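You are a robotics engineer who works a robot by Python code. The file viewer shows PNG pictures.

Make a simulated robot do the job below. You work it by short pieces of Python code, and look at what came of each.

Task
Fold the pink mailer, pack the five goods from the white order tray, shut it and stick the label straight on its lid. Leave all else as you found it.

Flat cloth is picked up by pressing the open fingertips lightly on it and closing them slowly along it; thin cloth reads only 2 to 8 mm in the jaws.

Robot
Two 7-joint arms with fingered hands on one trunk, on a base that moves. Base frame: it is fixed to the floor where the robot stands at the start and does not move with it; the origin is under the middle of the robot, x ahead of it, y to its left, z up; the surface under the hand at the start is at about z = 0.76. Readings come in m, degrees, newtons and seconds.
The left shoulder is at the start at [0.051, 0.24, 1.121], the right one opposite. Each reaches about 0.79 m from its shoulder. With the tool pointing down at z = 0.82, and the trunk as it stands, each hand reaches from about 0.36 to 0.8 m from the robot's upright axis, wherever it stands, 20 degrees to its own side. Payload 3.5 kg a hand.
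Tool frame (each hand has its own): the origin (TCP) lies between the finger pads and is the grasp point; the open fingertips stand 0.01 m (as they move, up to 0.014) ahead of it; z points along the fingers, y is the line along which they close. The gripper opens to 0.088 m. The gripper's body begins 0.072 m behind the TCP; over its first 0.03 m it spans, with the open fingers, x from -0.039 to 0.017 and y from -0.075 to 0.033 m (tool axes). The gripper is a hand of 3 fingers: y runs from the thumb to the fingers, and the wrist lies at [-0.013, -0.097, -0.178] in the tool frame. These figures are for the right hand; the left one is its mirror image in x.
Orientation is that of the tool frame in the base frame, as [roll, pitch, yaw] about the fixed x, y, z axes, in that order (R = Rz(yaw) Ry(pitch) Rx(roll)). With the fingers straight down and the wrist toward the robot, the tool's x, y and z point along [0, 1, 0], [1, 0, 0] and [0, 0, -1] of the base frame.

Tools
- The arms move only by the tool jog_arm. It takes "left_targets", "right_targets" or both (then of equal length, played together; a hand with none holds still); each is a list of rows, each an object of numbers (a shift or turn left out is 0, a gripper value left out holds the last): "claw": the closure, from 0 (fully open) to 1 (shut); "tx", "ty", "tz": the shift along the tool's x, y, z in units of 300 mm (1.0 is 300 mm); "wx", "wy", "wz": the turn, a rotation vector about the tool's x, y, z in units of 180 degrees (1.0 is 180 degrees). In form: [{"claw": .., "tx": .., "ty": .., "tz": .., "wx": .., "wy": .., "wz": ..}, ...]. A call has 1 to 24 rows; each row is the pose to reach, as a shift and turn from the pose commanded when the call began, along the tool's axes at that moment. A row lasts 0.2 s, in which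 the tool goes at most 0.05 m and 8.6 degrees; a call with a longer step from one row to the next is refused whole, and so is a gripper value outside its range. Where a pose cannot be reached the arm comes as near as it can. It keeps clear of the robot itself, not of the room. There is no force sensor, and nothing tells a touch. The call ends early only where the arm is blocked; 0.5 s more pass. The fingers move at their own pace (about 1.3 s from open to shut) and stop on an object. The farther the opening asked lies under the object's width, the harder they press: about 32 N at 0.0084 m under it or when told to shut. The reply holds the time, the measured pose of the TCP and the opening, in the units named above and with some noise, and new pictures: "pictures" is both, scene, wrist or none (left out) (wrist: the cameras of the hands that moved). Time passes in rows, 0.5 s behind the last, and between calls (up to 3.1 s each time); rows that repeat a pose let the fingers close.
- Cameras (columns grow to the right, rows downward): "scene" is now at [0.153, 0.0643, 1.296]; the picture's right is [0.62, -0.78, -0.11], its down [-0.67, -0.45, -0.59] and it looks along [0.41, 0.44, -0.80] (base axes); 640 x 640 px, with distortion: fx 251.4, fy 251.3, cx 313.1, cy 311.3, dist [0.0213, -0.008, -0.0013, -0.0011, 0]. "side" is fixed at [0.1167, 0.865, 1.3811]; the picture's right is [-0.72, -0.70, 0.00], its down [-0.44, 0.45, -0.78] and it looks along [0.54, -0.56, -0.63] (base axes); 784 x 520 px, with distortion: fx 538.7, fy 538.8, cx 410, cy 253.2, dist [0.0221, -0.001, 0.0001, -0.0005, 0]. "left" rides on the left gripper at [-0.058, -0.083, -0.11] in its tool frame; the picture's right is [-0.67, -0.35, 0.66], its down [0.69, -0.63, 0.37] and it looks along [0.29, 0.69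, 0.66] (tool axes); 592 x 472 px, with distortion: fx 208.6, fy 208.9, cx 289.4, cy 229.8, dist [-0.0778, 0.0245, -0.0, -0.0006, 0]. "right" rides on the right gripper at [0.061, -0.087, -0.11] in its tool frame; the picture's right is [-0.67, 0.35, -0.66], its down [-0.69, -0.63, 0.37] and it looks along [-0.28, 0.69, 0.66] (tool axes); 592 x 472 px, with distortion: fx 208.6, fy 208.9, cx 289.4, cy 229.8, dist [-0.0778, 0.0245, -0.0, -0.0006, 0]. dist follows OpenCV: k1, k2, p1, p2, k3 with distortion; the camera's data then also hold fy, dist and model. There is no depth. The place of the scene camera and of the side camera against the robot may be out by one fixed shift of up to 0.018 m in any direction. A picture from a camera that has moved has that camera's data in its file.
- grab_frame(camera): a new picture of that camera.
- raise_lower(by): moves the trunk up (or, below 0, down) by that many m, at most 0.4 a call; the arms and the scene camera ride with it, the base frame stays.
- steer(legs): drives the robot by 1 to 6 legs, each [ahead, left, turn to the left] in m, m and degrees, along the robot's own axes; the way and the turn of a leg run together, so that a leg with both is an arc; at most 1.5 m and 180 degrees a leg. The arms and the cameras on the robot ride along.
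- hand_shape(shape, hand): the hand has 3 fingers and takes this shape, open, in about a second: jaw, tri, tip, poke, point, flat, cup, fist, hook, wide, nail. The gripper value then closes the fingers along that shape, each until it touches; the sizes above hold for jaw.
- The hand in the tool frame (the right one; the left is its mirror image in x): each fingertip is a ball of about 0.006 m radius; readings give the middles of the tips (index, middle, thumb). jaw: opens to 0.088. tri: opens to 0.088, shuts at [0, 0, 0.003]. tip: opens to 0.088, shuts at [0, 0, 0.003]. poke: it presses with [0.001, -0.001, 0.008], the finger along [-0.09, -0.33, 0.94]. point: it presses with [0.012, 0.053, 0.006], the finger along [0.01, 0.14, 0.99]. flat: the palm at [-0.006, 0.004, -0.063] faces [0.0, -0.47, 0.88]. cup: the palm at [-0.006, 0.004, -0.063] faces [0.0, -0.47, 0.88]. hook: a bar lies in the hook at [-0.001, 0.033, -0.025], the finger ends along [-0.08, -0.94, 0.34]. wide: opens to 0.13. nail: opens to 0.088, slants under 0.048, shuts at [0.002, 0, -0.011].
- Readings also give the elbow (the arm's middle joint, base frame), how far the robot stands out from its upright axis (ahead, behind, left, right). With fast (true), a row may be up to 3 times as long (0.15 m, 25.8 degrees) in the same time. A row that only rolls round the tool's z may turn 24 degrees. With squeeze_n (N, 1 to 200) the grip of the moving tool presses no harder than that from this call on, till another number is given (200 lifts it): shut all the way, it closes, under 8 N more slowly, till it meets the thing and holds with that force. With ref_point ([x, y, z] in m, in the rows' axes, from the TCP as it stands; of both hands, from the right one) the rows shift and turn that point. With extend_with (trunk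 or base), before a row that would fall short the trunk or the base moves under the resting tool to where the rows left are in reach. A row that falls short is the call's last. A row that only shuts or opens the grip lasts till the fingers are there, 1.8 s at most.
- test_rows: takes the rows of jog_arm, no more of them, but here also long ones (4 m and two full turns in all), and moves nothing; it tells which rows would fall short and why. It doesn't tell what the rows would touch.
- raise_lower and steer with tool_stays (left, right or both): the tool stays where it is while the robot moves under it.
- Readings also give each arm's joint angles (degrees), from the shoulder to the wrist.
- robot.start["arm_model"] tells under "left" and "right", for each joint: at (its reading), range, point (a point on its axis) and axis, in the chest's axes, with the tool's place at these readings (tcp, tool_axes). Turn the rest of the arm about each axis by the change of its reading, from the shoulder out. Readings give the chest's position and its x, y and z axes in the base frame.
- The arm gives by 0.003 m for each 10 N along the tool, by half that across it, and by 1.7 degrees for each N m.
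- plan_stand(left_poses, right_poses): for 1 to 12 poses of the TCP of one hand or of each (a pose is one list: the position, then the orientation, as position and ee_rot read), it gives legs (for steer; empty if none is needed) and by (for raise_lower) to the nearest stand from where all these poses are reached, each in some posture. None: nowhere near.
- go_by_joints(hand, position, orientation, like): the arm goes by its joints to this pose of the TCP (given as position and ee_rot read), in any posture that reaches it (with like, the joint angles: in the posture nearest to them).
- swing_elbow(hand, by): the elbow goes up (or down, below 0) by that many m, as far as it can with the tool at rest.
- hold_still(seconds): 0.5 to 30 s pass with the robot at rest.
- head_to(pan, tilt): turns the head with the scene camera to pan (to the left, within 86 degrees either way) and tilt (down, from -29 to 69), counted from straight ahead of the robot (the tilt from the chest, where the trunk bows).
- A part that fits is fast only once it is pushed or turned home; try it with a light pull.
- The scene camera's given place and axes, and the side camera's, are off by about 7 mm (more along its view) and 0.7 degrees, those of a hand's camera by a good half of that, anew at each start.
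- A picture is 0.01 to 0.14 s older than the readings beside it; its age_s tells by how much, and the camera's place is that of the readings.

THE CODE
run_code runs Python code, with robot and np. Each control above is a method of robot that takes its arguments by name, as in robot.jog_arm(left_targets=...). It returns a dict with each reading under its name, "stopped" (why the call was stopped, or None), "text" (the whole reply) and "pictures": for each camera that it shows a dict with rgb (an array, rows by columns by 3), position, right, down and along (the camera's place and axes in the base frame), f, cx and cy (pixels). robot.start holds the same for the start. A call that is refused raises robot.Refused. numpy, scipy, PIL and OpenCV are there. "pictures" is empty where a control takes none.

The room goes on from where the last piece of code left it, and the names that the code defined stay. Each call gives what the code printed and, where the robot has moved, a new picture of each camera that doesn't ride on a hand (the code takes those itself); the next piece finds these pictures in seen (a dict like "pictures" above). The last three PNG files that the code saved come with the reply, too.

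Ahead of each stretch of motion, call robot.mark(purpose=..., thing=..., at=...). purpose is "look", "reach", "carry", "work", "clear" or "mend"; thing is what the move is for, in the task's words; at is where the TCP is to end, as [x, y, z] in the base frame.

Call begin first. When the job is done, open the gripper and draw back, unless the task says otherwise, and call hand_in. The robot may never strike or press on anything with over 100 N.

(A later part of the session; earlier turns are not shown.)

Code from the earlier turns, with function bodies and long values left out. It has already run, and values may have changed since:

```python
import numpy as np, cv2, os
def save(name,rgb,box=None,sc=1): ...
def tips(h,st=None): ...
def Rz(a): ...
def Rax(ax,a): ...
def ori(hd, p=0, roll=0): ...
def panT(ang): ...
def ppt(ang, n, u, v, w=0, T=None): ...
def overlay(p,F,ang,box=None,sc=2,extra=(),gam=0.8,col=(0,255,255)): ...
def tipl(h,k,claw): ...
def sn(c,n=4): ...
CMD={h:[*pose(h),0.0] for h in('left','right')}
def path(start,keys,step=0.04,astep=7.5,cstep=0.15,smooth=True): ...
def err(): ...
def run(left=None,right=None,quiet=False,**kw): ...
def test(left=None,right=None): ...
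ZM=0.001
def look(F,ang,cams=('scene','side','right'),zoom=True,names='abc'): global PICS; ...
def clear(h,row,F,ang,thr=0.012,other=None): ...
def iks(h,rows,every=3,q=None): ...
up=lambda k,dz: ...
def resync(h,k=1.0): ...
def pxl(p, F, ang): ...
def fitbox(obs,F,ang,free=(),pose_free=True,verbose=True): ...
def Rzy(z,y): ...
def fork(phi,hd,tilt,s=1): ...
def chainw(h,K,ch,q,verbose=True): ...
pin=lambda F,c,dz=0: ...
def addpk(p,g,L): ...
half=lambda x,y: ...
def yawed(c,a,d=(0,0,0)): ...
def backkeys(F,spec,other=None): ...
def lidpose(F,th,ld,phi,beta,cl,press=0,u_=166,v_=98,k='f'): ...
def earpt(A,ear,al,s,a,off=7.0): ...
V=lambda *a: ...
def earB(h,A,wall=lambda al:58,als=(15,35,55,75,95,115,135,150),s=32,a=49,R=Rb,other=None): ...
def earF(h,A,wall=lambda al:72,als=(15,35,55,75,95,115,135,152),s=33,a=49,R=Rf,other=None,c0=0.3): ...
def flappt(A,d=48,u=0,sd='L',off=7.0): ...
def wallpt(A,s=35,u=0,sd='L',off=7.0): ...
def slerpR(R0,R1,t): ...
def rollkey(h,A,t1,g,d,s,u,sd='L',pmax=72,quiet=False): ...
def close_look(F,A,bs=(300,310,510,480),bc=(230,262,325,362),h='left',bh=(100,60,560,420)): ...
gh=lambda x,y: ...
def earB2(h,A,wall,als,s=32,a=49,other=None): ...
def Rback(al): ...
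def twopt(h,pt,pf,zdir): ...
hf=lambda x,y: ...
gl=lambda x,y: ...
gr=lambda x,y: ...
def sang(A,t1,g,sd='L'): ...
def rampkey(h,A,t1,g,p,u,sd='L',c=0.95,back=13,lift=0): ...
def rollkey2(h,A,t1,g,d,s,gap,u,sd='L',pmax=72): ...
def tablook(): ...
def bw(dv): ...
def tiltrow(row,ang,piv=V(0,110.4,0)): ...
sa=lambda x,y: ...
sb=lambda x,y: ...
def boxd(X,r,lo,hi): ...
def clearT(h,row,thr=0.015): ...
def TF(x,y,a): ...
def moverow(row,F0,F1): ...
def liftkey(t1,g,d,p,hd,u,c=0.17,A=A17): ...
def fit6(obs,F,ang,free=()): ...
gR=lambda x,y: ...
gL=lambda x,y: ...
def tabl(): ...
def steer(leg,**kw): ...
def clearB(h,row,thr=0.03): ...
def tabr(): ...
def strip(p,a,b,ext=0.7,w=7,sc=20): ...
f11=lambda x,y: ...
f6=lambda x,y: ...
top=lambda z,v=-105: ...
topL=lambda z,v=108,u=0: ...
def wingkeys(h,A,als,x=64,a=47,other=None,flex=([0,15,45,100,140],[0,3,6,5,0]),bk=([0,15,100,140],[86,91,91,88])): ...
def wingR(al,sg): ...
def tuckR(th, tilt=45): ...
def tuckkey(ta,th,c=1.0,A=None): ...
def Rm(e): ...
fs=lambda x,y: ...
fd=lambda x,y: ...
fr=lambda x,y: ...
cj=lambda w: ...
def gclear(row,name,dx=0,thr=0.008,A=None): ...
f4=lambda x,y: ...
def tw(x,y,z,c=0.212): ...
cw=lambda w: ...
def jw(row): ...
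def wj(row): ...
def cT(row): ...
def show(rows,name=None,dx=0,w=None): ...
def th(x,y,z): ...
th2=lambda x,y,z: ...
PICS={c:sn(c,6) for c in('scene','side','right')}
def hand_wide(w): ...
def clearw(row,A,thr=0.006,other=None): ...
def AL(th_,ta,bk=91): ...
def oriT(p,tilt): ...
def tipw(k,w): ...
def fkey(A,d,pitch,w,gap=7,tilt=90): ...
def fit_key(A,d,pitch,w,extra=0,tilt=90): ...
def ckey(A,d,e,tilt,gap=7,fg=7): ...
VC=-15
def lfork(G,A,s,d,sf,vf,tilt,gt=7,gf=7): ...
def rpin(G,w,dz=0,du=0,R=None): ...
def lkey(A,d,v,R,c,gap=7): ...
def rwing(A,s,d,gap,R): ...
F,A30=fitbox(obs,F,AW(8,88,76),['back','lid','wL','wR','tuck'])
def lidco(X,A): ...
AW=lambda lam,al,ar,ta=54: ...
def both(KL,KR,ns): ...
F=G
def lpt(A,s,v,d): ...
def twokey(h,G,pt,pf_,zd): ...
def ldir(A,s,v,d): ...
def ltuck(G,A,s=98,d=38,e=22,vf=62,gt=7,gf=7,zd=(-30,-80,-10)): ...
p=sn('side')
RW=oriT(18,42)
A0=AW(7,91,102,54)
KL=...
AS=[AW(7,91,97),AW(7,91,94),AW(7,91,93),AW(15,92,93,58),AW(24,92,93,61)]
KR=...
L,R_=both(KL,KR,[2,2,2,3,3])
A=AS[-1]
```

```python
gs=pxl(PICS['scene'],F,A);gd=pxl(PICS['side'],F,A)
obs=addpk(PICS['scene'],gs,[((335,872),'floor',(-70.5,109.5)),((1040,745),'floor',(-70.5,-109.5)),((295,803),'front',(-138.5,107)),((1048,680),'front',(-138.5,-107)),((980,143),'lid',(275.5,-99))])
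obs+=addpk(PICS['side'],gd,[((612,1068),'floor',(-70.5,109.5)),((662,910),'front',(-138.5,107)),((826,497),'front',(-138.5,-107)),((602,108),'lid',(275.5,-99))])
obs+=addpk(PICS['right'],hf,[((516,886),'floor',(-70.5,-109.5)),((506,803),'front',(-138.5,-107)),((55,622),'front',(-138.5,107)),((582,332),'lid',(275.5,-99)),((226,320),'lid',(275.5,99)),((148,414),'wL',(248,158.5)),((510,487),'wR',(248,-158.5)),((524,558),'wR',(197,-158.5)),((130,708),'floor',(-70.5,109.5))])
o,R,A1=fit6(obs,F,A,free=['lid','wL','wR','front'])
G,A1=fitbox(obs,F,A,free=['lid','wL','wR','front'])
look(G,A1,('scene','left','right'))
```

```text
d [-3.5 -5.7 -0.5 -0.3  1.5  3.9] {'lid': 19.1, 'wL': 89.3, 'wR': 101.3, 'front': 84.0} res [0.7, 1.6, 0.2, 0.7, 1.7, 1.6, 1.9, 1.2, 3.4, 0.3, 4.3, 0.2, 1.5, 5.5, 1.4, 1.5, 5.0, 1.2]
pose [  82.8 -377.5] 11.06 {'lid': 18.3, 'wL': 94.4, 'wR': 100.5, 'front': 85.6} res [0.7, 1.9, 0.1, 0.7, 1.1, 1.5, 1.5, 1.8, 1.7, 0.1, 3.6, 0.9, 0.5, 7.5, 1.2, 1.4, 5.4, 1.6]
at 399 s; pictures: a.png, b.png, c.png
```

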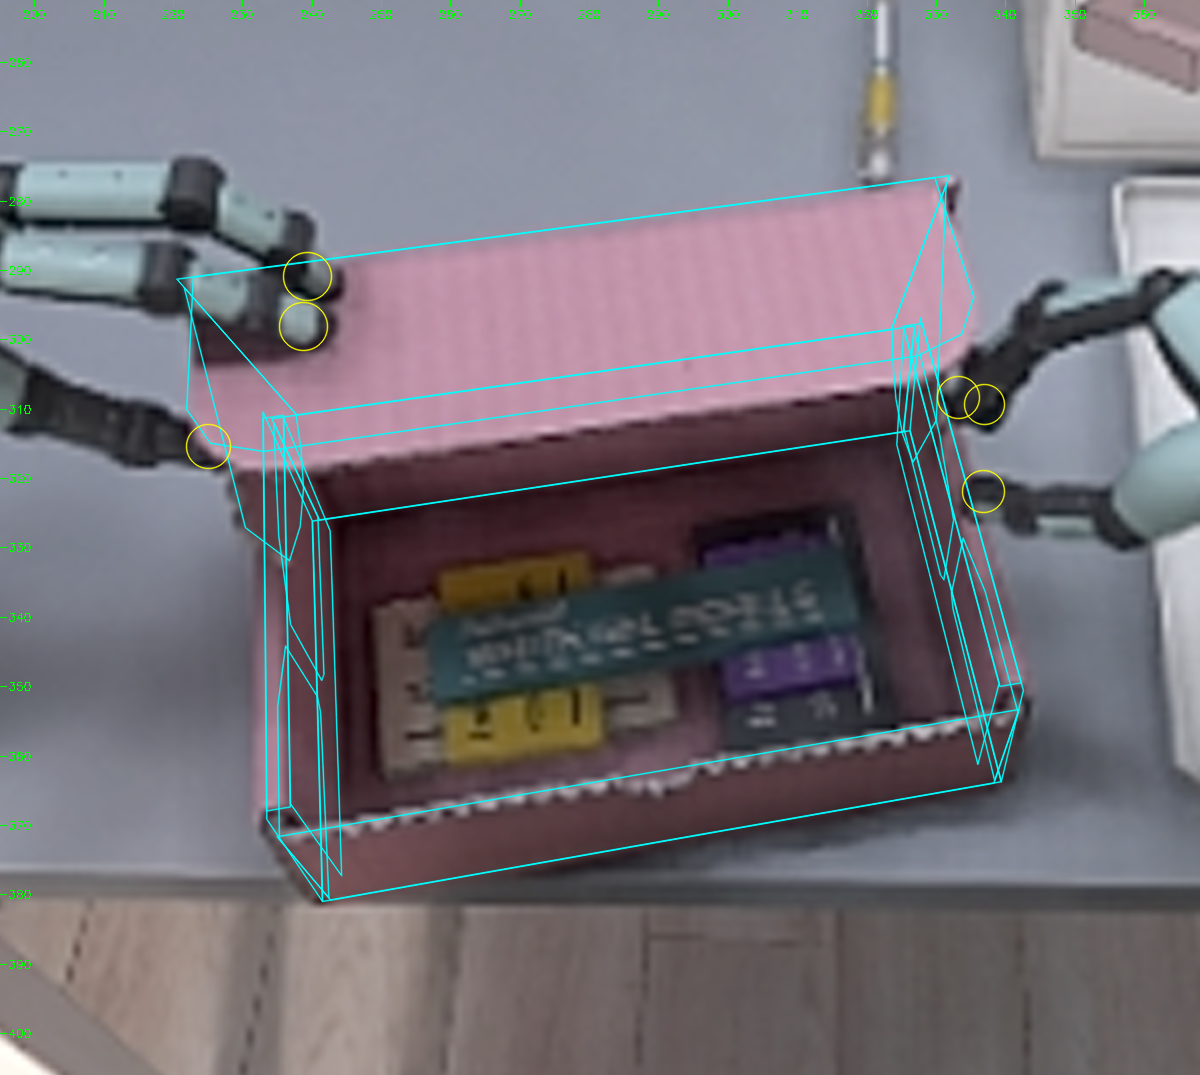

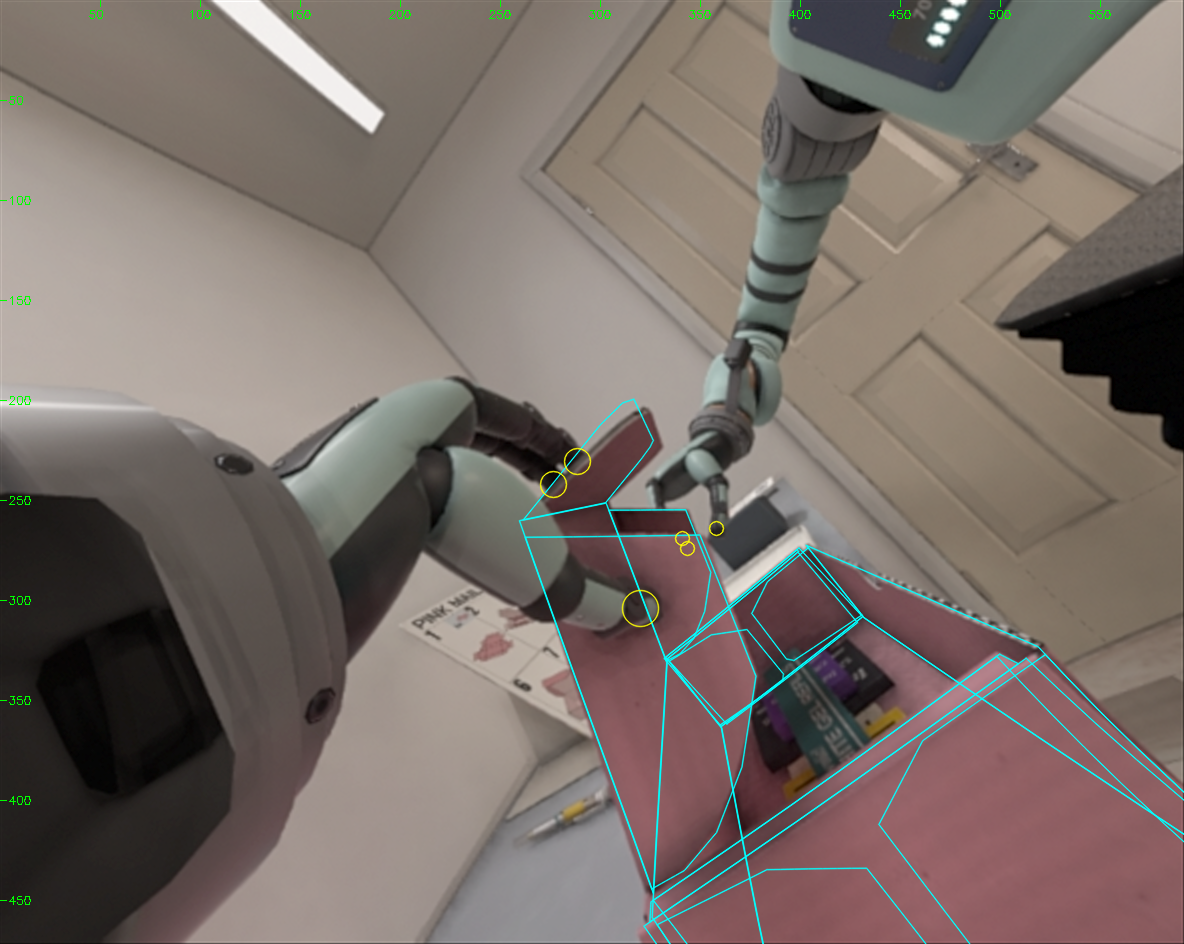

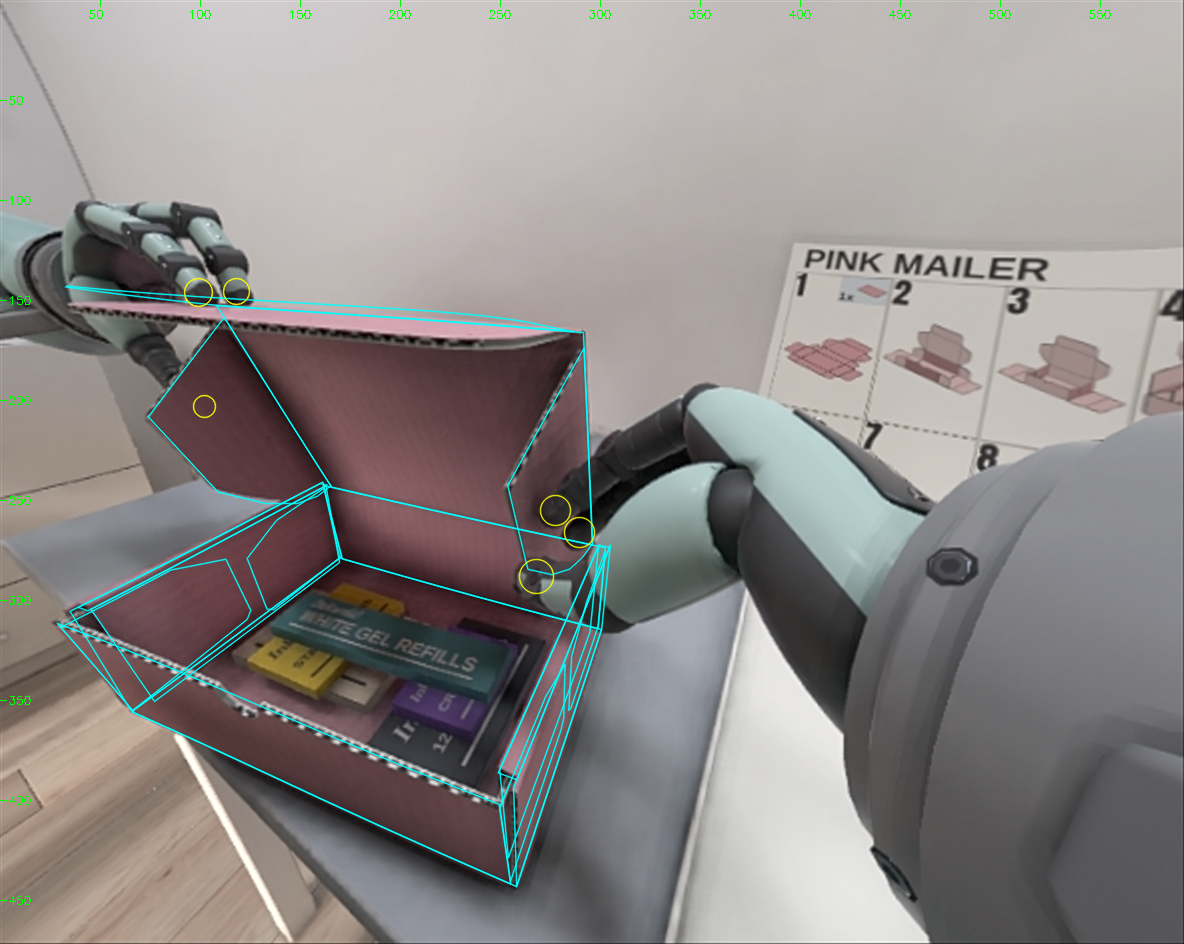

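```python
F=G;B25=G
A1=AW(20.5,92,100,68)
def tuckco(X,A):
    R,t=panT(A)['tuck'];q=(F.l(X)-t)@R;return np.round(np.c_[q[:,0]*1000-275.5,q[:,1]*1000,(q[:,2]-ZM)*1000],1)
print('L',lidco(tips('left'),A1),tuckco(tips('left'),A1));print('R',lidco(tips('right'),A1))
def hrot(k,dl,frac,pt_local,h,shift=V(0,0,0),claw=None):
    # carry a hand point round the lid hinge by dl deg; hand turns by frac of it
    o=F.w(ppt(A1,'lid',138.5,0,0));ax=F.R@np.array([0,-1.,0]);Rl=Rax(ax,dl);Rh=Rax(ax,dl*frac)
    P=k[0]+k[1]@pt_local;P2=o+Rl@(P-o)+F.R@shift;R2=Rh@k[1]
    return (P2-R2@pt_local,R2,k[2] if claw is None else claw)
kL=tuple(CMD['left']);kR=tuple(CMD['right'])
KL=[hrot(kL,d,0.6,tipl('left','i',kL[2]),'left') for d in (7,14,22)]
KR=[hrot(kR,d,0,tipw('i',14),'right',V(0,s,0)) for d,s in ((7,-2),(14,-3),(22,-4))]
for l_,r_,lam in zip(KL,KR,(27.5,34.5,42.5)):
    A=AW(lam,92,95,68);print(np.round(F.l(l_[0])*1000),clear('left',l_,F,A,0.012),'|',np.round(F.l(r_[0])*1000),clearw(r_,A,0.012,other=l_),lidco(np.array([l_[0]+l_[1]@tipl('left','t',l_[2])]),A))
L,R_=both(KL,KR,[2,2,3]);iks('left',L,4);iks('right',R_,4)
```

```text
L [[153.9  66.6  22.1]
 [148.5  65.3   7.7]
 [ 94.7 105.1  32.2]] [[ 26.8  66.6  -7.3]
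 [ 11.4  65.3  -7.8]
 [ 14.  105.1  51.3]]
R [[  87.9  -99.7   47.8]
 [  78.  -108.8   48.5]
 [  86.  -102.1   75.3]]
[-12.  90. 165.] mid/lid 7, idx/tuck -1, mid/tuck -1, thb/wL 5 | [ -28. -105.  119.] idx/wR -1, mid/wR 8, thb/wR 11 [[ 92.2 109.8  36.8]]
[-25.  90. 154.] mid/lid 7, idx/tuck -1, mid/tuck -2, thb/wL 5 | [ -34. -106.  109.] idx/wR -0, mid/wR 9, thb/wR 12 [[ 93.  109.8  39.7]]
[-37.  90. 140.] mid/lid 7, idx/tuck -1, mid/tuck -3, thb/wL 5 | [ -40. -107.   95.] idx/wR 1, mid/wR 10, thb/wR 11 [[ 94.  109.8  43. ]]
  ik 0 0.0 [32, 63, -35, 104, -36, 60, 64]
  ik 4 0.1 [27, 63, -34, 108, -38, 58, 57]
  ik 6 0.1 [25, 63, -34, 110, -40, 57, 54]
  ik 0 0.0 [49, 66, -66, 129, -1, -33, 133]
  ik 4 0.1 [44, 65, -65, 128, -6, -31, 133]
  ik 6 0.1 [42, 65, -65, 128, -8, -31, 133]
at 399 s; pictures: none, as the robot has not moved
```

```python
print(VC)
VC=-20
A2=AW(42.5,88,88,68)
kc,pc,wc=ckey(A2,24,44,50);print(pc,wc,np.round(F.l(kc[0])*1000),clearw(kc,A2,0.012,other=KL[-1]))
hov=(kc[0]+F.R@V(0,-8,22),kc[1],cw(wc+8))
k1=KR[0];k2=(KR[1][0]+F.R@V(2,-2,3),KR[1][1],KR[1][2])
k3=(F.w(V(-36,-130,128)),slerpR(k2[1],hov[1],0.2),cw(25))
k4=(F.w(V(-38,-116,182)),slerpR(k2[1],hov[1],0.6),cw(50))
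k5=(F.w(V(-38,-75,192)),slerpR(k2[1],hov[1],0.9),cw(wc+8))
L,R_=both(KL[:2],[k1,k2],[2,2])
L+=[(KL[1][0]+(KL[2][0]-KL[1][0])*t,slerpR(KL[1][1],KL[2][1],t),KL[2][2]) for t in(0.4,0.75,1)]
R_+=path(k2,[k3,k4,k5,hov],step=0.03)
lams=[24,27.5,31,34.5,37.7,40.5]+[42.5]*20
for i,r_ in enumerate(R_):
    print(i,np.round(F.l(r_[0])*1000),round(130*(1-r_[2])),clearw(r_,AW(lams[i],90,90,68),0.012,other=L[min(i,len(L)-1)]))
test(L,R_);iks('right',R_,4)
```

```text
-15
2.280350420023993 52.527127534980075 [-36. -15. 164.] idx/lid 6, mid/lid -0, thb/tuck 0
0 [ -25. -104.  124.] 14 idx/wR -7, mid/wR 3, thb/wR 9
1 [ -28. -105.  119.] 14 idx/wR -6, mid/wR 4, thb/wR 9
2 [ -30. -106.  115.] 14 idx/wR -4, mid/wR 5, thb/wR 8
3 [ -32. -108.  112.] 14 idx/wR -3, mid/wR 7, thb/wR 7
4 [ -36. -130.  129.] 26 
5 [ -37. -125.  162.] 40 
6 [ -38. -113.  184.] 52 
7 [-38. -82. 192.] 60 
8 [-37. -53. 191.] 61 
9 [-36. -23. 186.] 61 
every row is in reach
left fingertips at the last pose, as now bent (base frame): [[0.38, 0.279, 0.926], [0.394, 0.282, 0.929], [0.39, 0.323, 0.873]]
right fingertips at the last pose, as now bent (base frame): [[0.435, 0.207, 0.947], [0.438, 0.198, 0.939], [0.411, 0.195, 0.944]]
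  ik 0 0.0 [49, 66, -66, 129, -1, -33, 133]
  ik 4 0.0 [52, 73, -68, 131, 4, -29, 132]
  ik 8 0.0 [85, 65, -82, 135, 44, -49, 131]
  ik 9 0.0 [86, 58, -82, 133, 46, -54, 135]
at 399 s; pictures: scene, side
```

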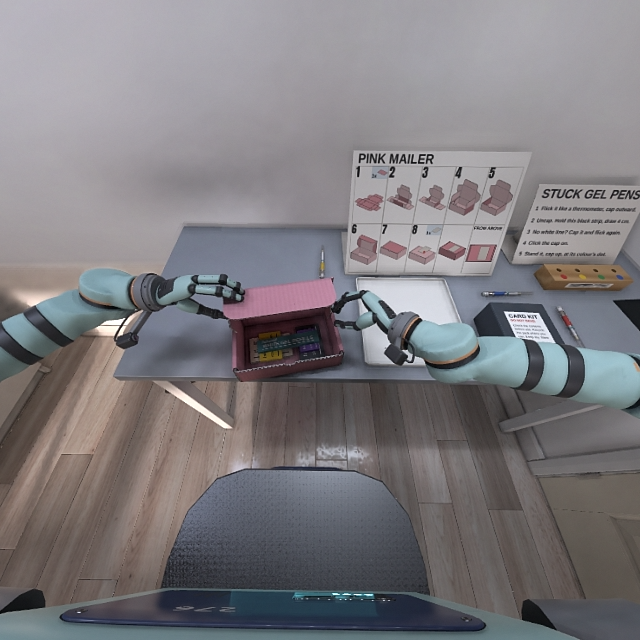

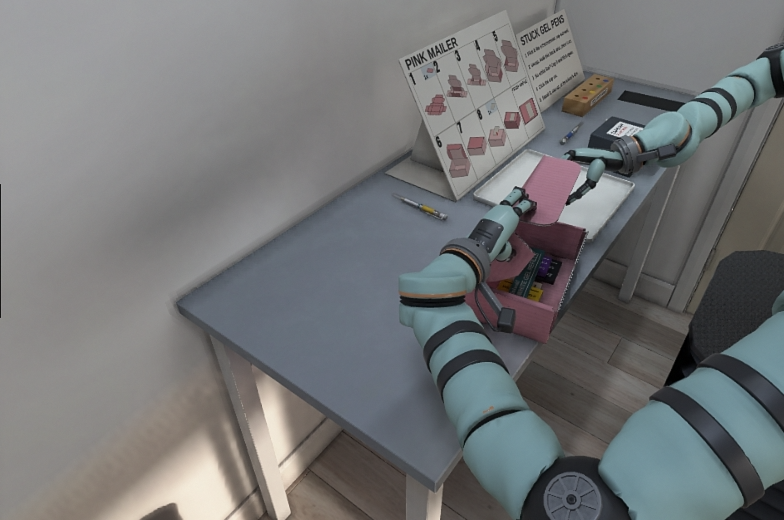

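```python
robot.mark(purpose='work',thing='mailer lid: press down with wings inside the walls',at=[float(x) for x in L[-1][0]])
run(left=L,right=R_)
A=A2;look(F,A,('scene','side','left'))
```

```text
t 402.2 rows 10
left meas-cmd mm [ 0.6 -1.2  1.1] deg [-0.2 -0.1  0. ] w 0.0628 q [25, 63, -34, 111, -39, 56, 54]
right meas-cmd mm [-0.  -0.7  0.6] deg [ 0.1  0.2 -0.2] w 0.059 q [86, 59, -81, 134, 46, -55, 135]
at 402 s; pictures: scene, side, a.png, b.png, c.png
```

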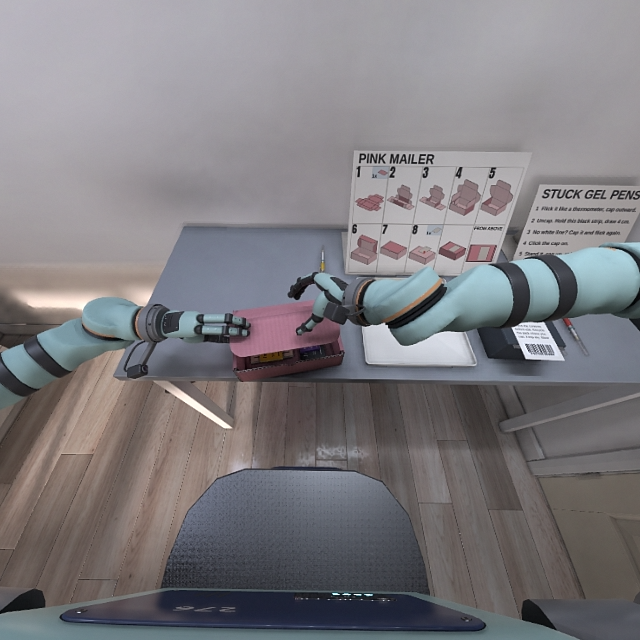

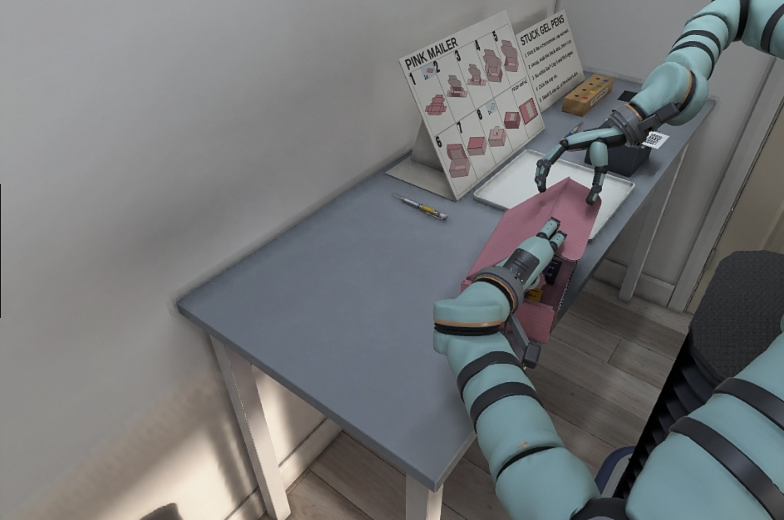

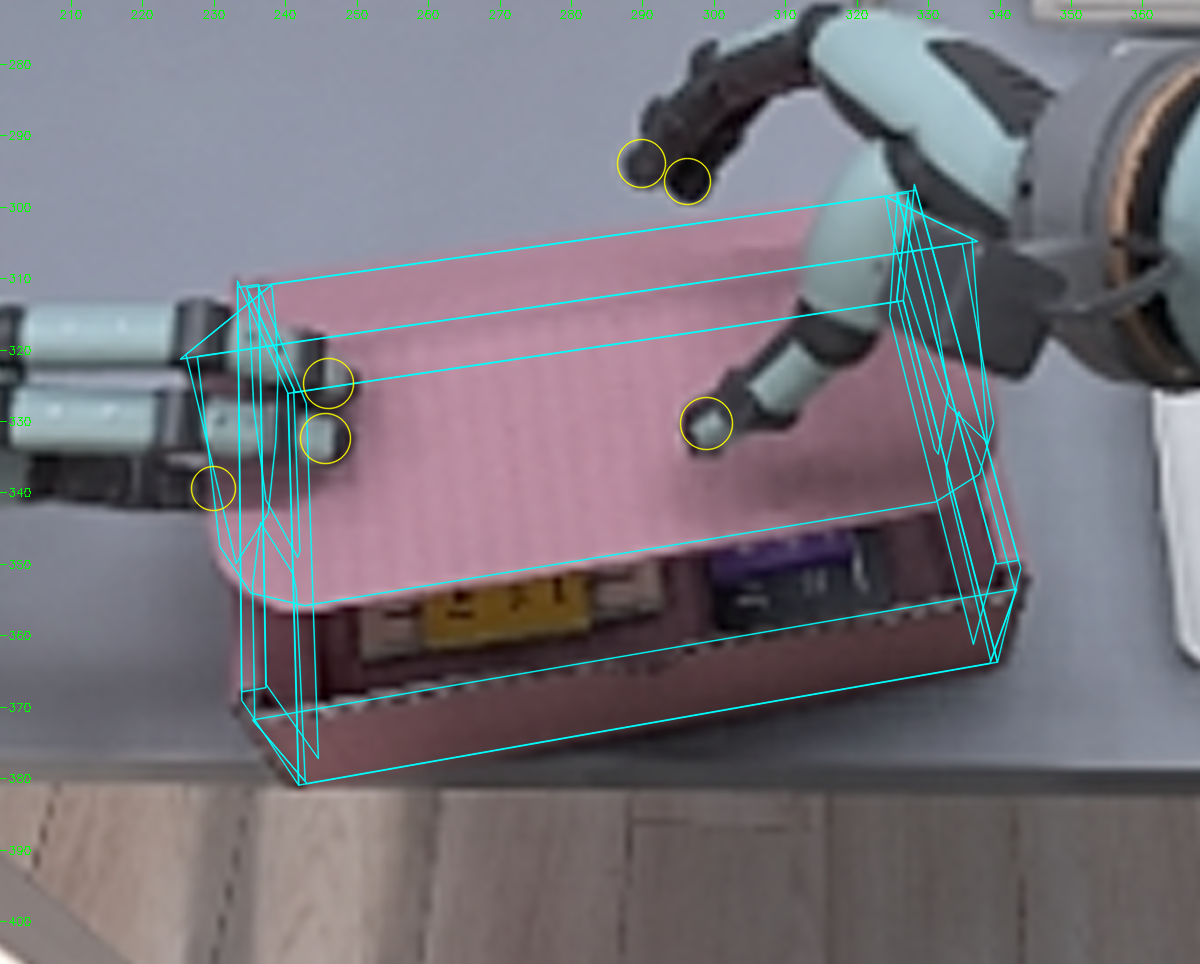

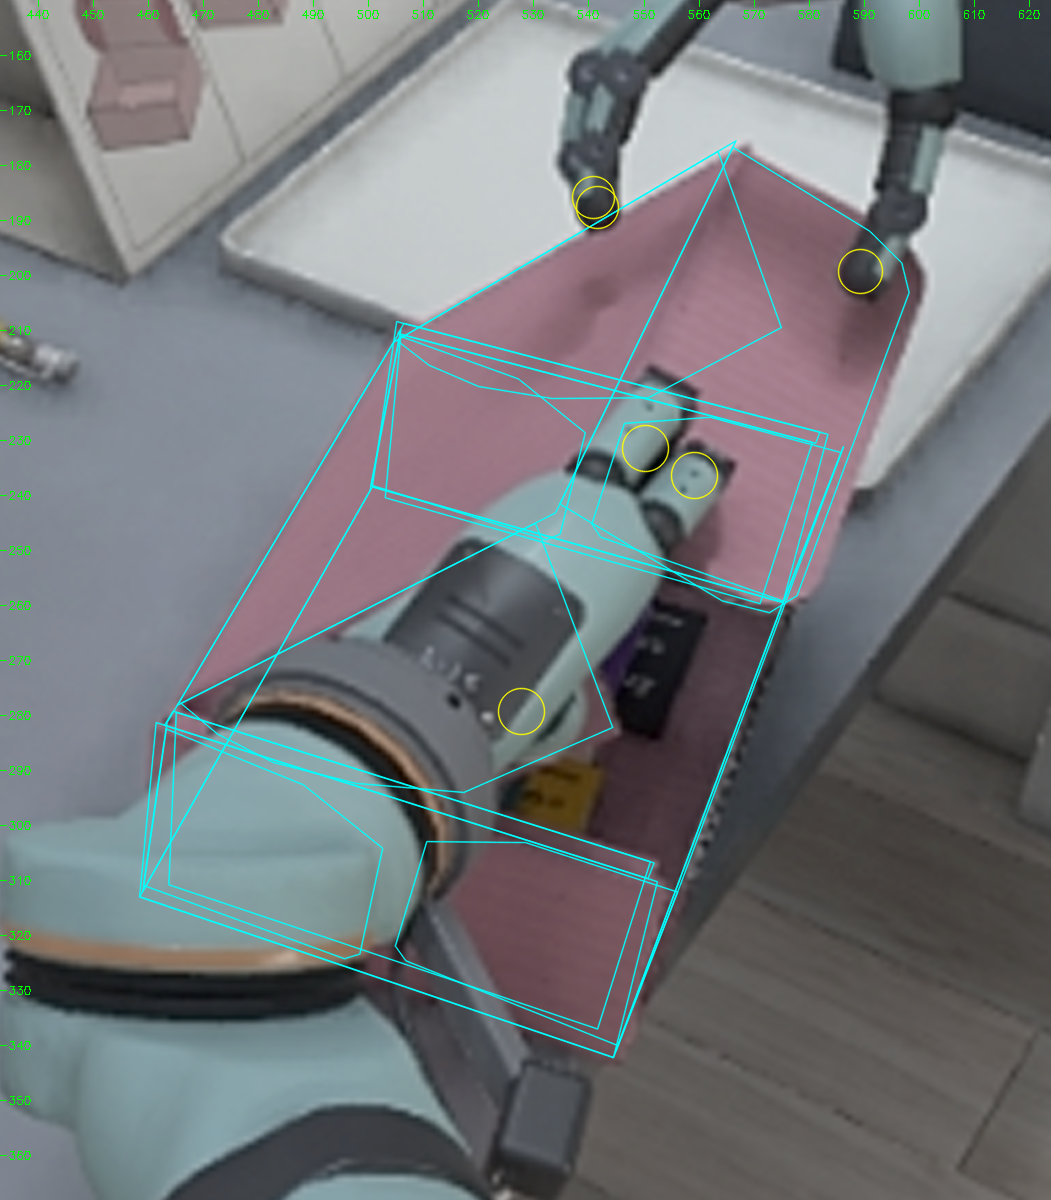

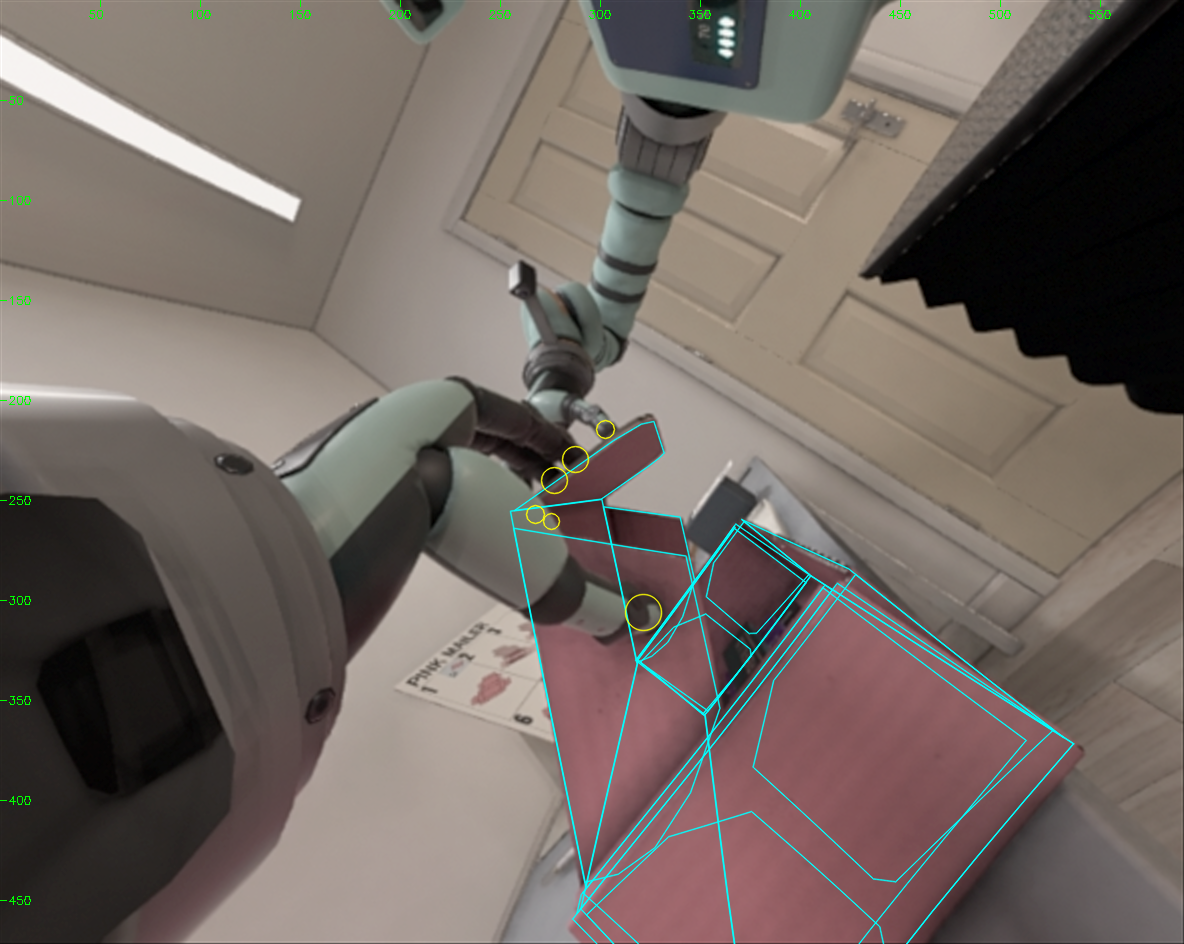

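```python
AC=lambda th_,ta:dict(A30,back=92,lid=88-th_,wL=88,wR=88,tuck=ta,front=85)
RB=Rax([0,1,0],8)@ori(-90,12,0)
print(np.round(RB,2))
cB=0.05
def lblock(gap,z=42,v=-15):
    R=RB.copy();d=R@(tipl('left','i',cB)-tipl('left','t',cB));R=Rz(-np.degrees(np.arctan2(d[0],-d[1])))@R
    mid=(tipl('left','i',cB)+tipl('left','t',cB))/2
    return (F.w(V(76.3+gap,v,z)-R@mid),F.R@R,cB)
kb=lblock(0);print([np.round(F.l(kb[0]+kb[1]@tipl('left',k,cB))*1000) for k in 'imt'],clear('left',kb,F,AC(33,68),0.015))
kL=tuple(CMD['left']);kb5=lblock(5)
WL=[(kL[0]+F.R@V(8,16,18),kL[1],0.2),(F.w(V(42,92,152)),slerpR(kL[1],kb[1],0.45),0.12),(F.w(V(96,20,100)),slerpR(kL[1],kb[1],0.92),cB),(kb5[0]+F.R@V(6,3,16),kb[1],cB),kb5]
Lp=path(kL,WL,step=0.038)
CK=[ckey(AC(t_,ta),24,44,50)[0] for t_,ta in((46.5,68),(41,68),(35,70))]
Rp=path(tuple(CMD['right']),[(CK[0][0],CK[0][1],CK[0][2],0.009)],cstep=0.03)
n0=len(Rp);Rp+=path(CK[0],[k+(0.005,) for k in CK[1:]])
L=[kL]*n0+Lp
ths=list(np.linspace(47,46.5,n0))+list(np.linspace(46.5,35,len(Rp)-n0+1)[1:])+[35]*20
for i,l_ in enumerate(L):
    r_=Rp[min(i,len(Rp)-1)];A=AC(ths[i],68)
    print(i,np.round(F.l(l_[0])*1000),clear('left',l_,F,A,0.012),'|',np.round(F.l(r_[0])*1000),clearw(r_,A,0.008,other=l_))
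test(L,Rp);iks('left',L,3)
save('a.png',overlay(sn('right'),F,A2,None,2,[(t,0.006) for t in tips('right')]))
```

```text
[[ 0.99  0.03 -0.14]
 [ 0.   -0.98 -0.21]
 [-0.14  0.21 -0.97]]
[array([ 76., -61.,  52.]), array([ 90., -62.,  49.]), array([76., 31., 32.])] idx/back 1, mid/back 14, thb/back -0, idx/lid 1, thb/lid 3
0 [-37.  90. 140.] mid/lid 6, idx/tuck -0, mid/tuck -2, thb/wL 2 | [-36. -20. 178.] 
1 [-37.  90. 140.] mid/lid 6, idx/tuck 0, mid/tuck -2, thb/wL 2 | [-37. -18. 170.] mid/lid 6, thb/tuck 7
2 [-37.  90. 140.] mid/lid 5, idx/tuck 0, mid/tuck -2, thb/wL 2 | [-37. -15. 162.] idx/lid 6, mid/lid 0, thb/tuck 0
3 [-26. 107. 158.]  | [-40. -15. 158.] idx/lid 6, mid/lid -0, thb/tuck -0
4 [ -6. 105. 157.]  | [-43. -15. 155.] idx/lid 5, mid/lid -0, thb/tuck -0
5 [ 21.  98. 154.]  | [-46. -15. 151.] idx/lid 5, mid/lid -0, thb/tuck -0
6 [ 46.  90. 151.]  | [-49. -15. 147.] idx/lid 6, mid/lid -0, thb/tuck -1
7 [ 70.  72. 140.]  | [-51. -15. 143.] idx/lid 6, mid/lid -0, thb/tuck -1
8 [ 89.  45. 122.]  | [-53. -15. 138.] idx/lid 5, mid/lid -0, thb/tuck -2
9 [ 96.  21. 101.]  | [-53. -15. 138.] idx/lid 5, mid/lid -0, thb/tuck -2
10 [92. -3. 75.]  | [-53. -15. 138.] idx/lid 5, mid/lid -0, thb/tuck -2
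11 [ 84. -15.  43.] idx/back 6, thb/back 5, idx/lid 6, thb/lid 8 | [-53. -15. 138.] idx/lid 5, mid/lid -0, thb/tuck -2
every row is in reach
left fingertips at the last pose, as now bent (base frame): [[0.545, 0.207, 0.809], [0.558, 0.212, 0.808], [0.522, 0.276, 0.794]]
right fingertips at the last pose, as now bent (base frame): [[0.436, 0.217, 0.91], [0.441, 0.207, 0.901], [0.371, 0.19, 0.887]]
  ik 0 0.1 [26, 63, -34, 110, -39, 57, 54]
  ik 3 0.0 [26, 67, -32, 110, -38, 58, 56]
  ik 6 0.0 [50, 68, -49, 101, -49, 52, 85]
  ik 9 0.1 [73, 54, -70, 85, -66, 49, 112]
  ik 11 0.0 [72, 45, -76, 79, -70, 44, 118]
at 402 s; pictures: scene, side, a.png
```

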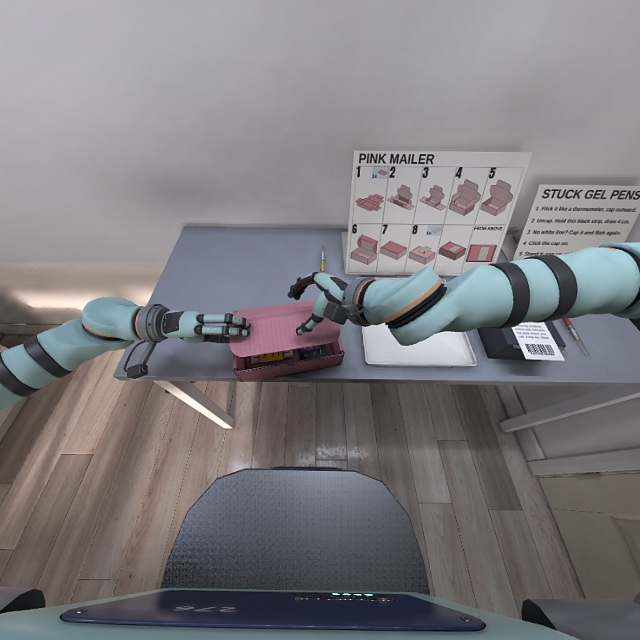

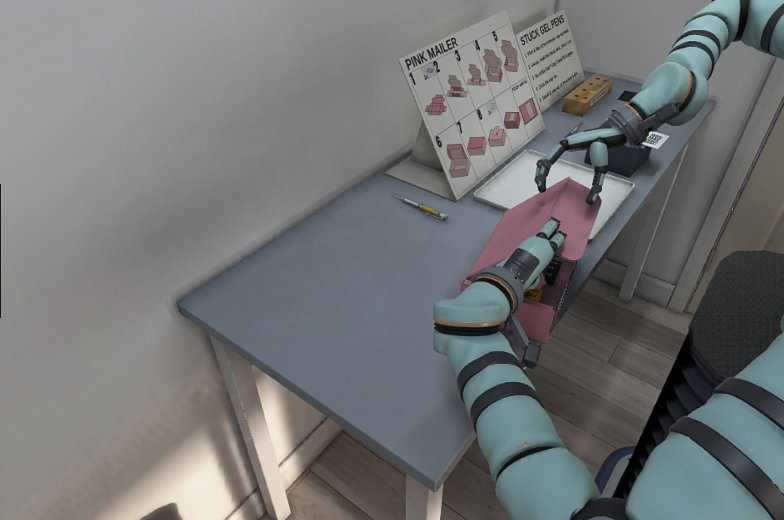

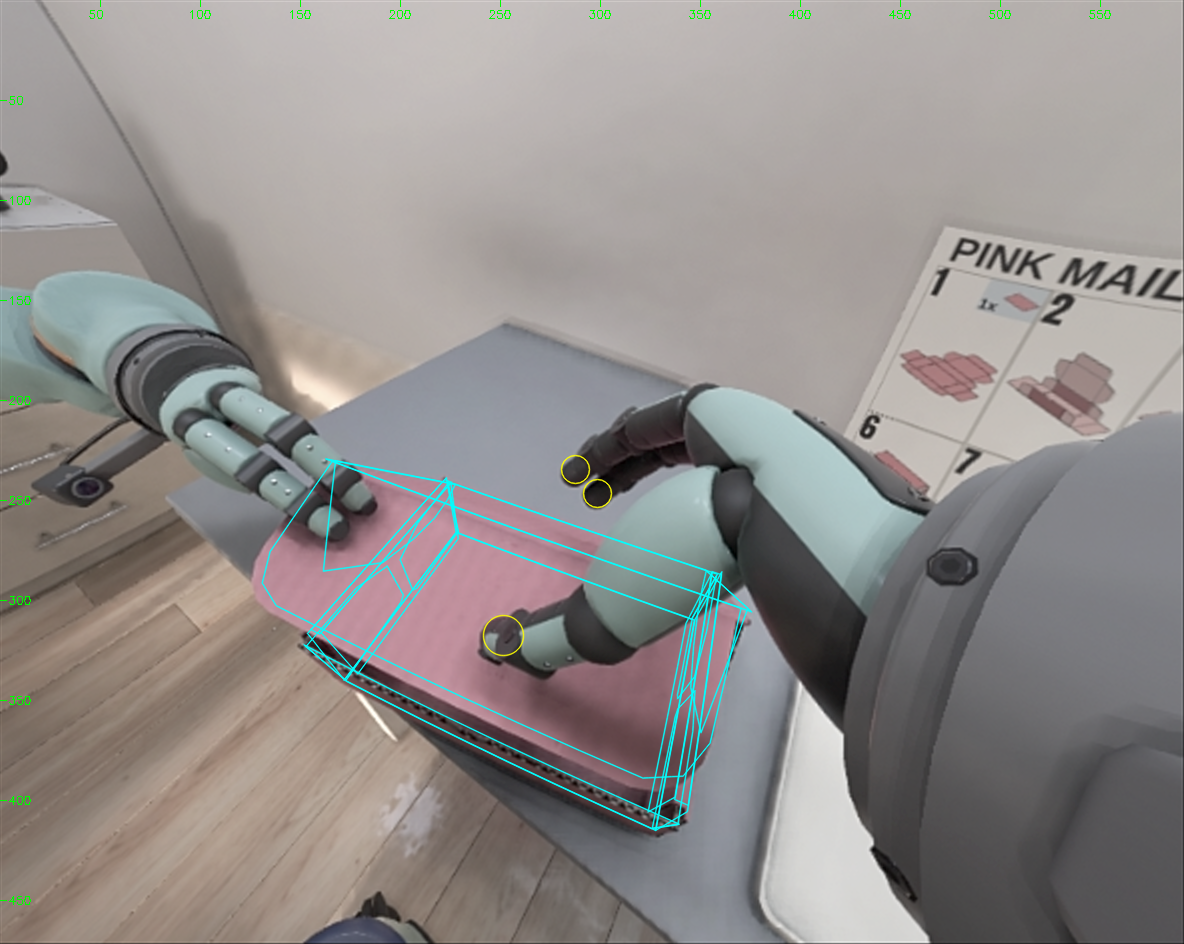

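```python
WL[3]=WL[3]+(0.03,);WL[4]=WL[4]+(0.014,)
L=[kL]*n0+path(kL,WL,step=0.038)
robot.mark(purpose='work',thing='mailer lid: lower it, left hand steadies the back wall',at=[float(x) for x in Rp[-1][0]])
run(left=L,right=Rp)
A=AC(35,70);look(F,A,('scene','side','left'))
```

```text
t 405.7 rows 13
left meas-cmd mm [0.5 0.2 1.4] deg [ 0.1 -0.3 -0.1] w 0.0805 q [73, 46, -76, 81, -70, 43, 119]
right meas-cmd mm [-1.1 -1.9  0.9] deg [-0.   0.2 -0.1] w 0.0526 q [68, 54, -81, 137, 16, -64, 139]
at 406 s; pictures: scene, side, a.png, b.png, c.png
```

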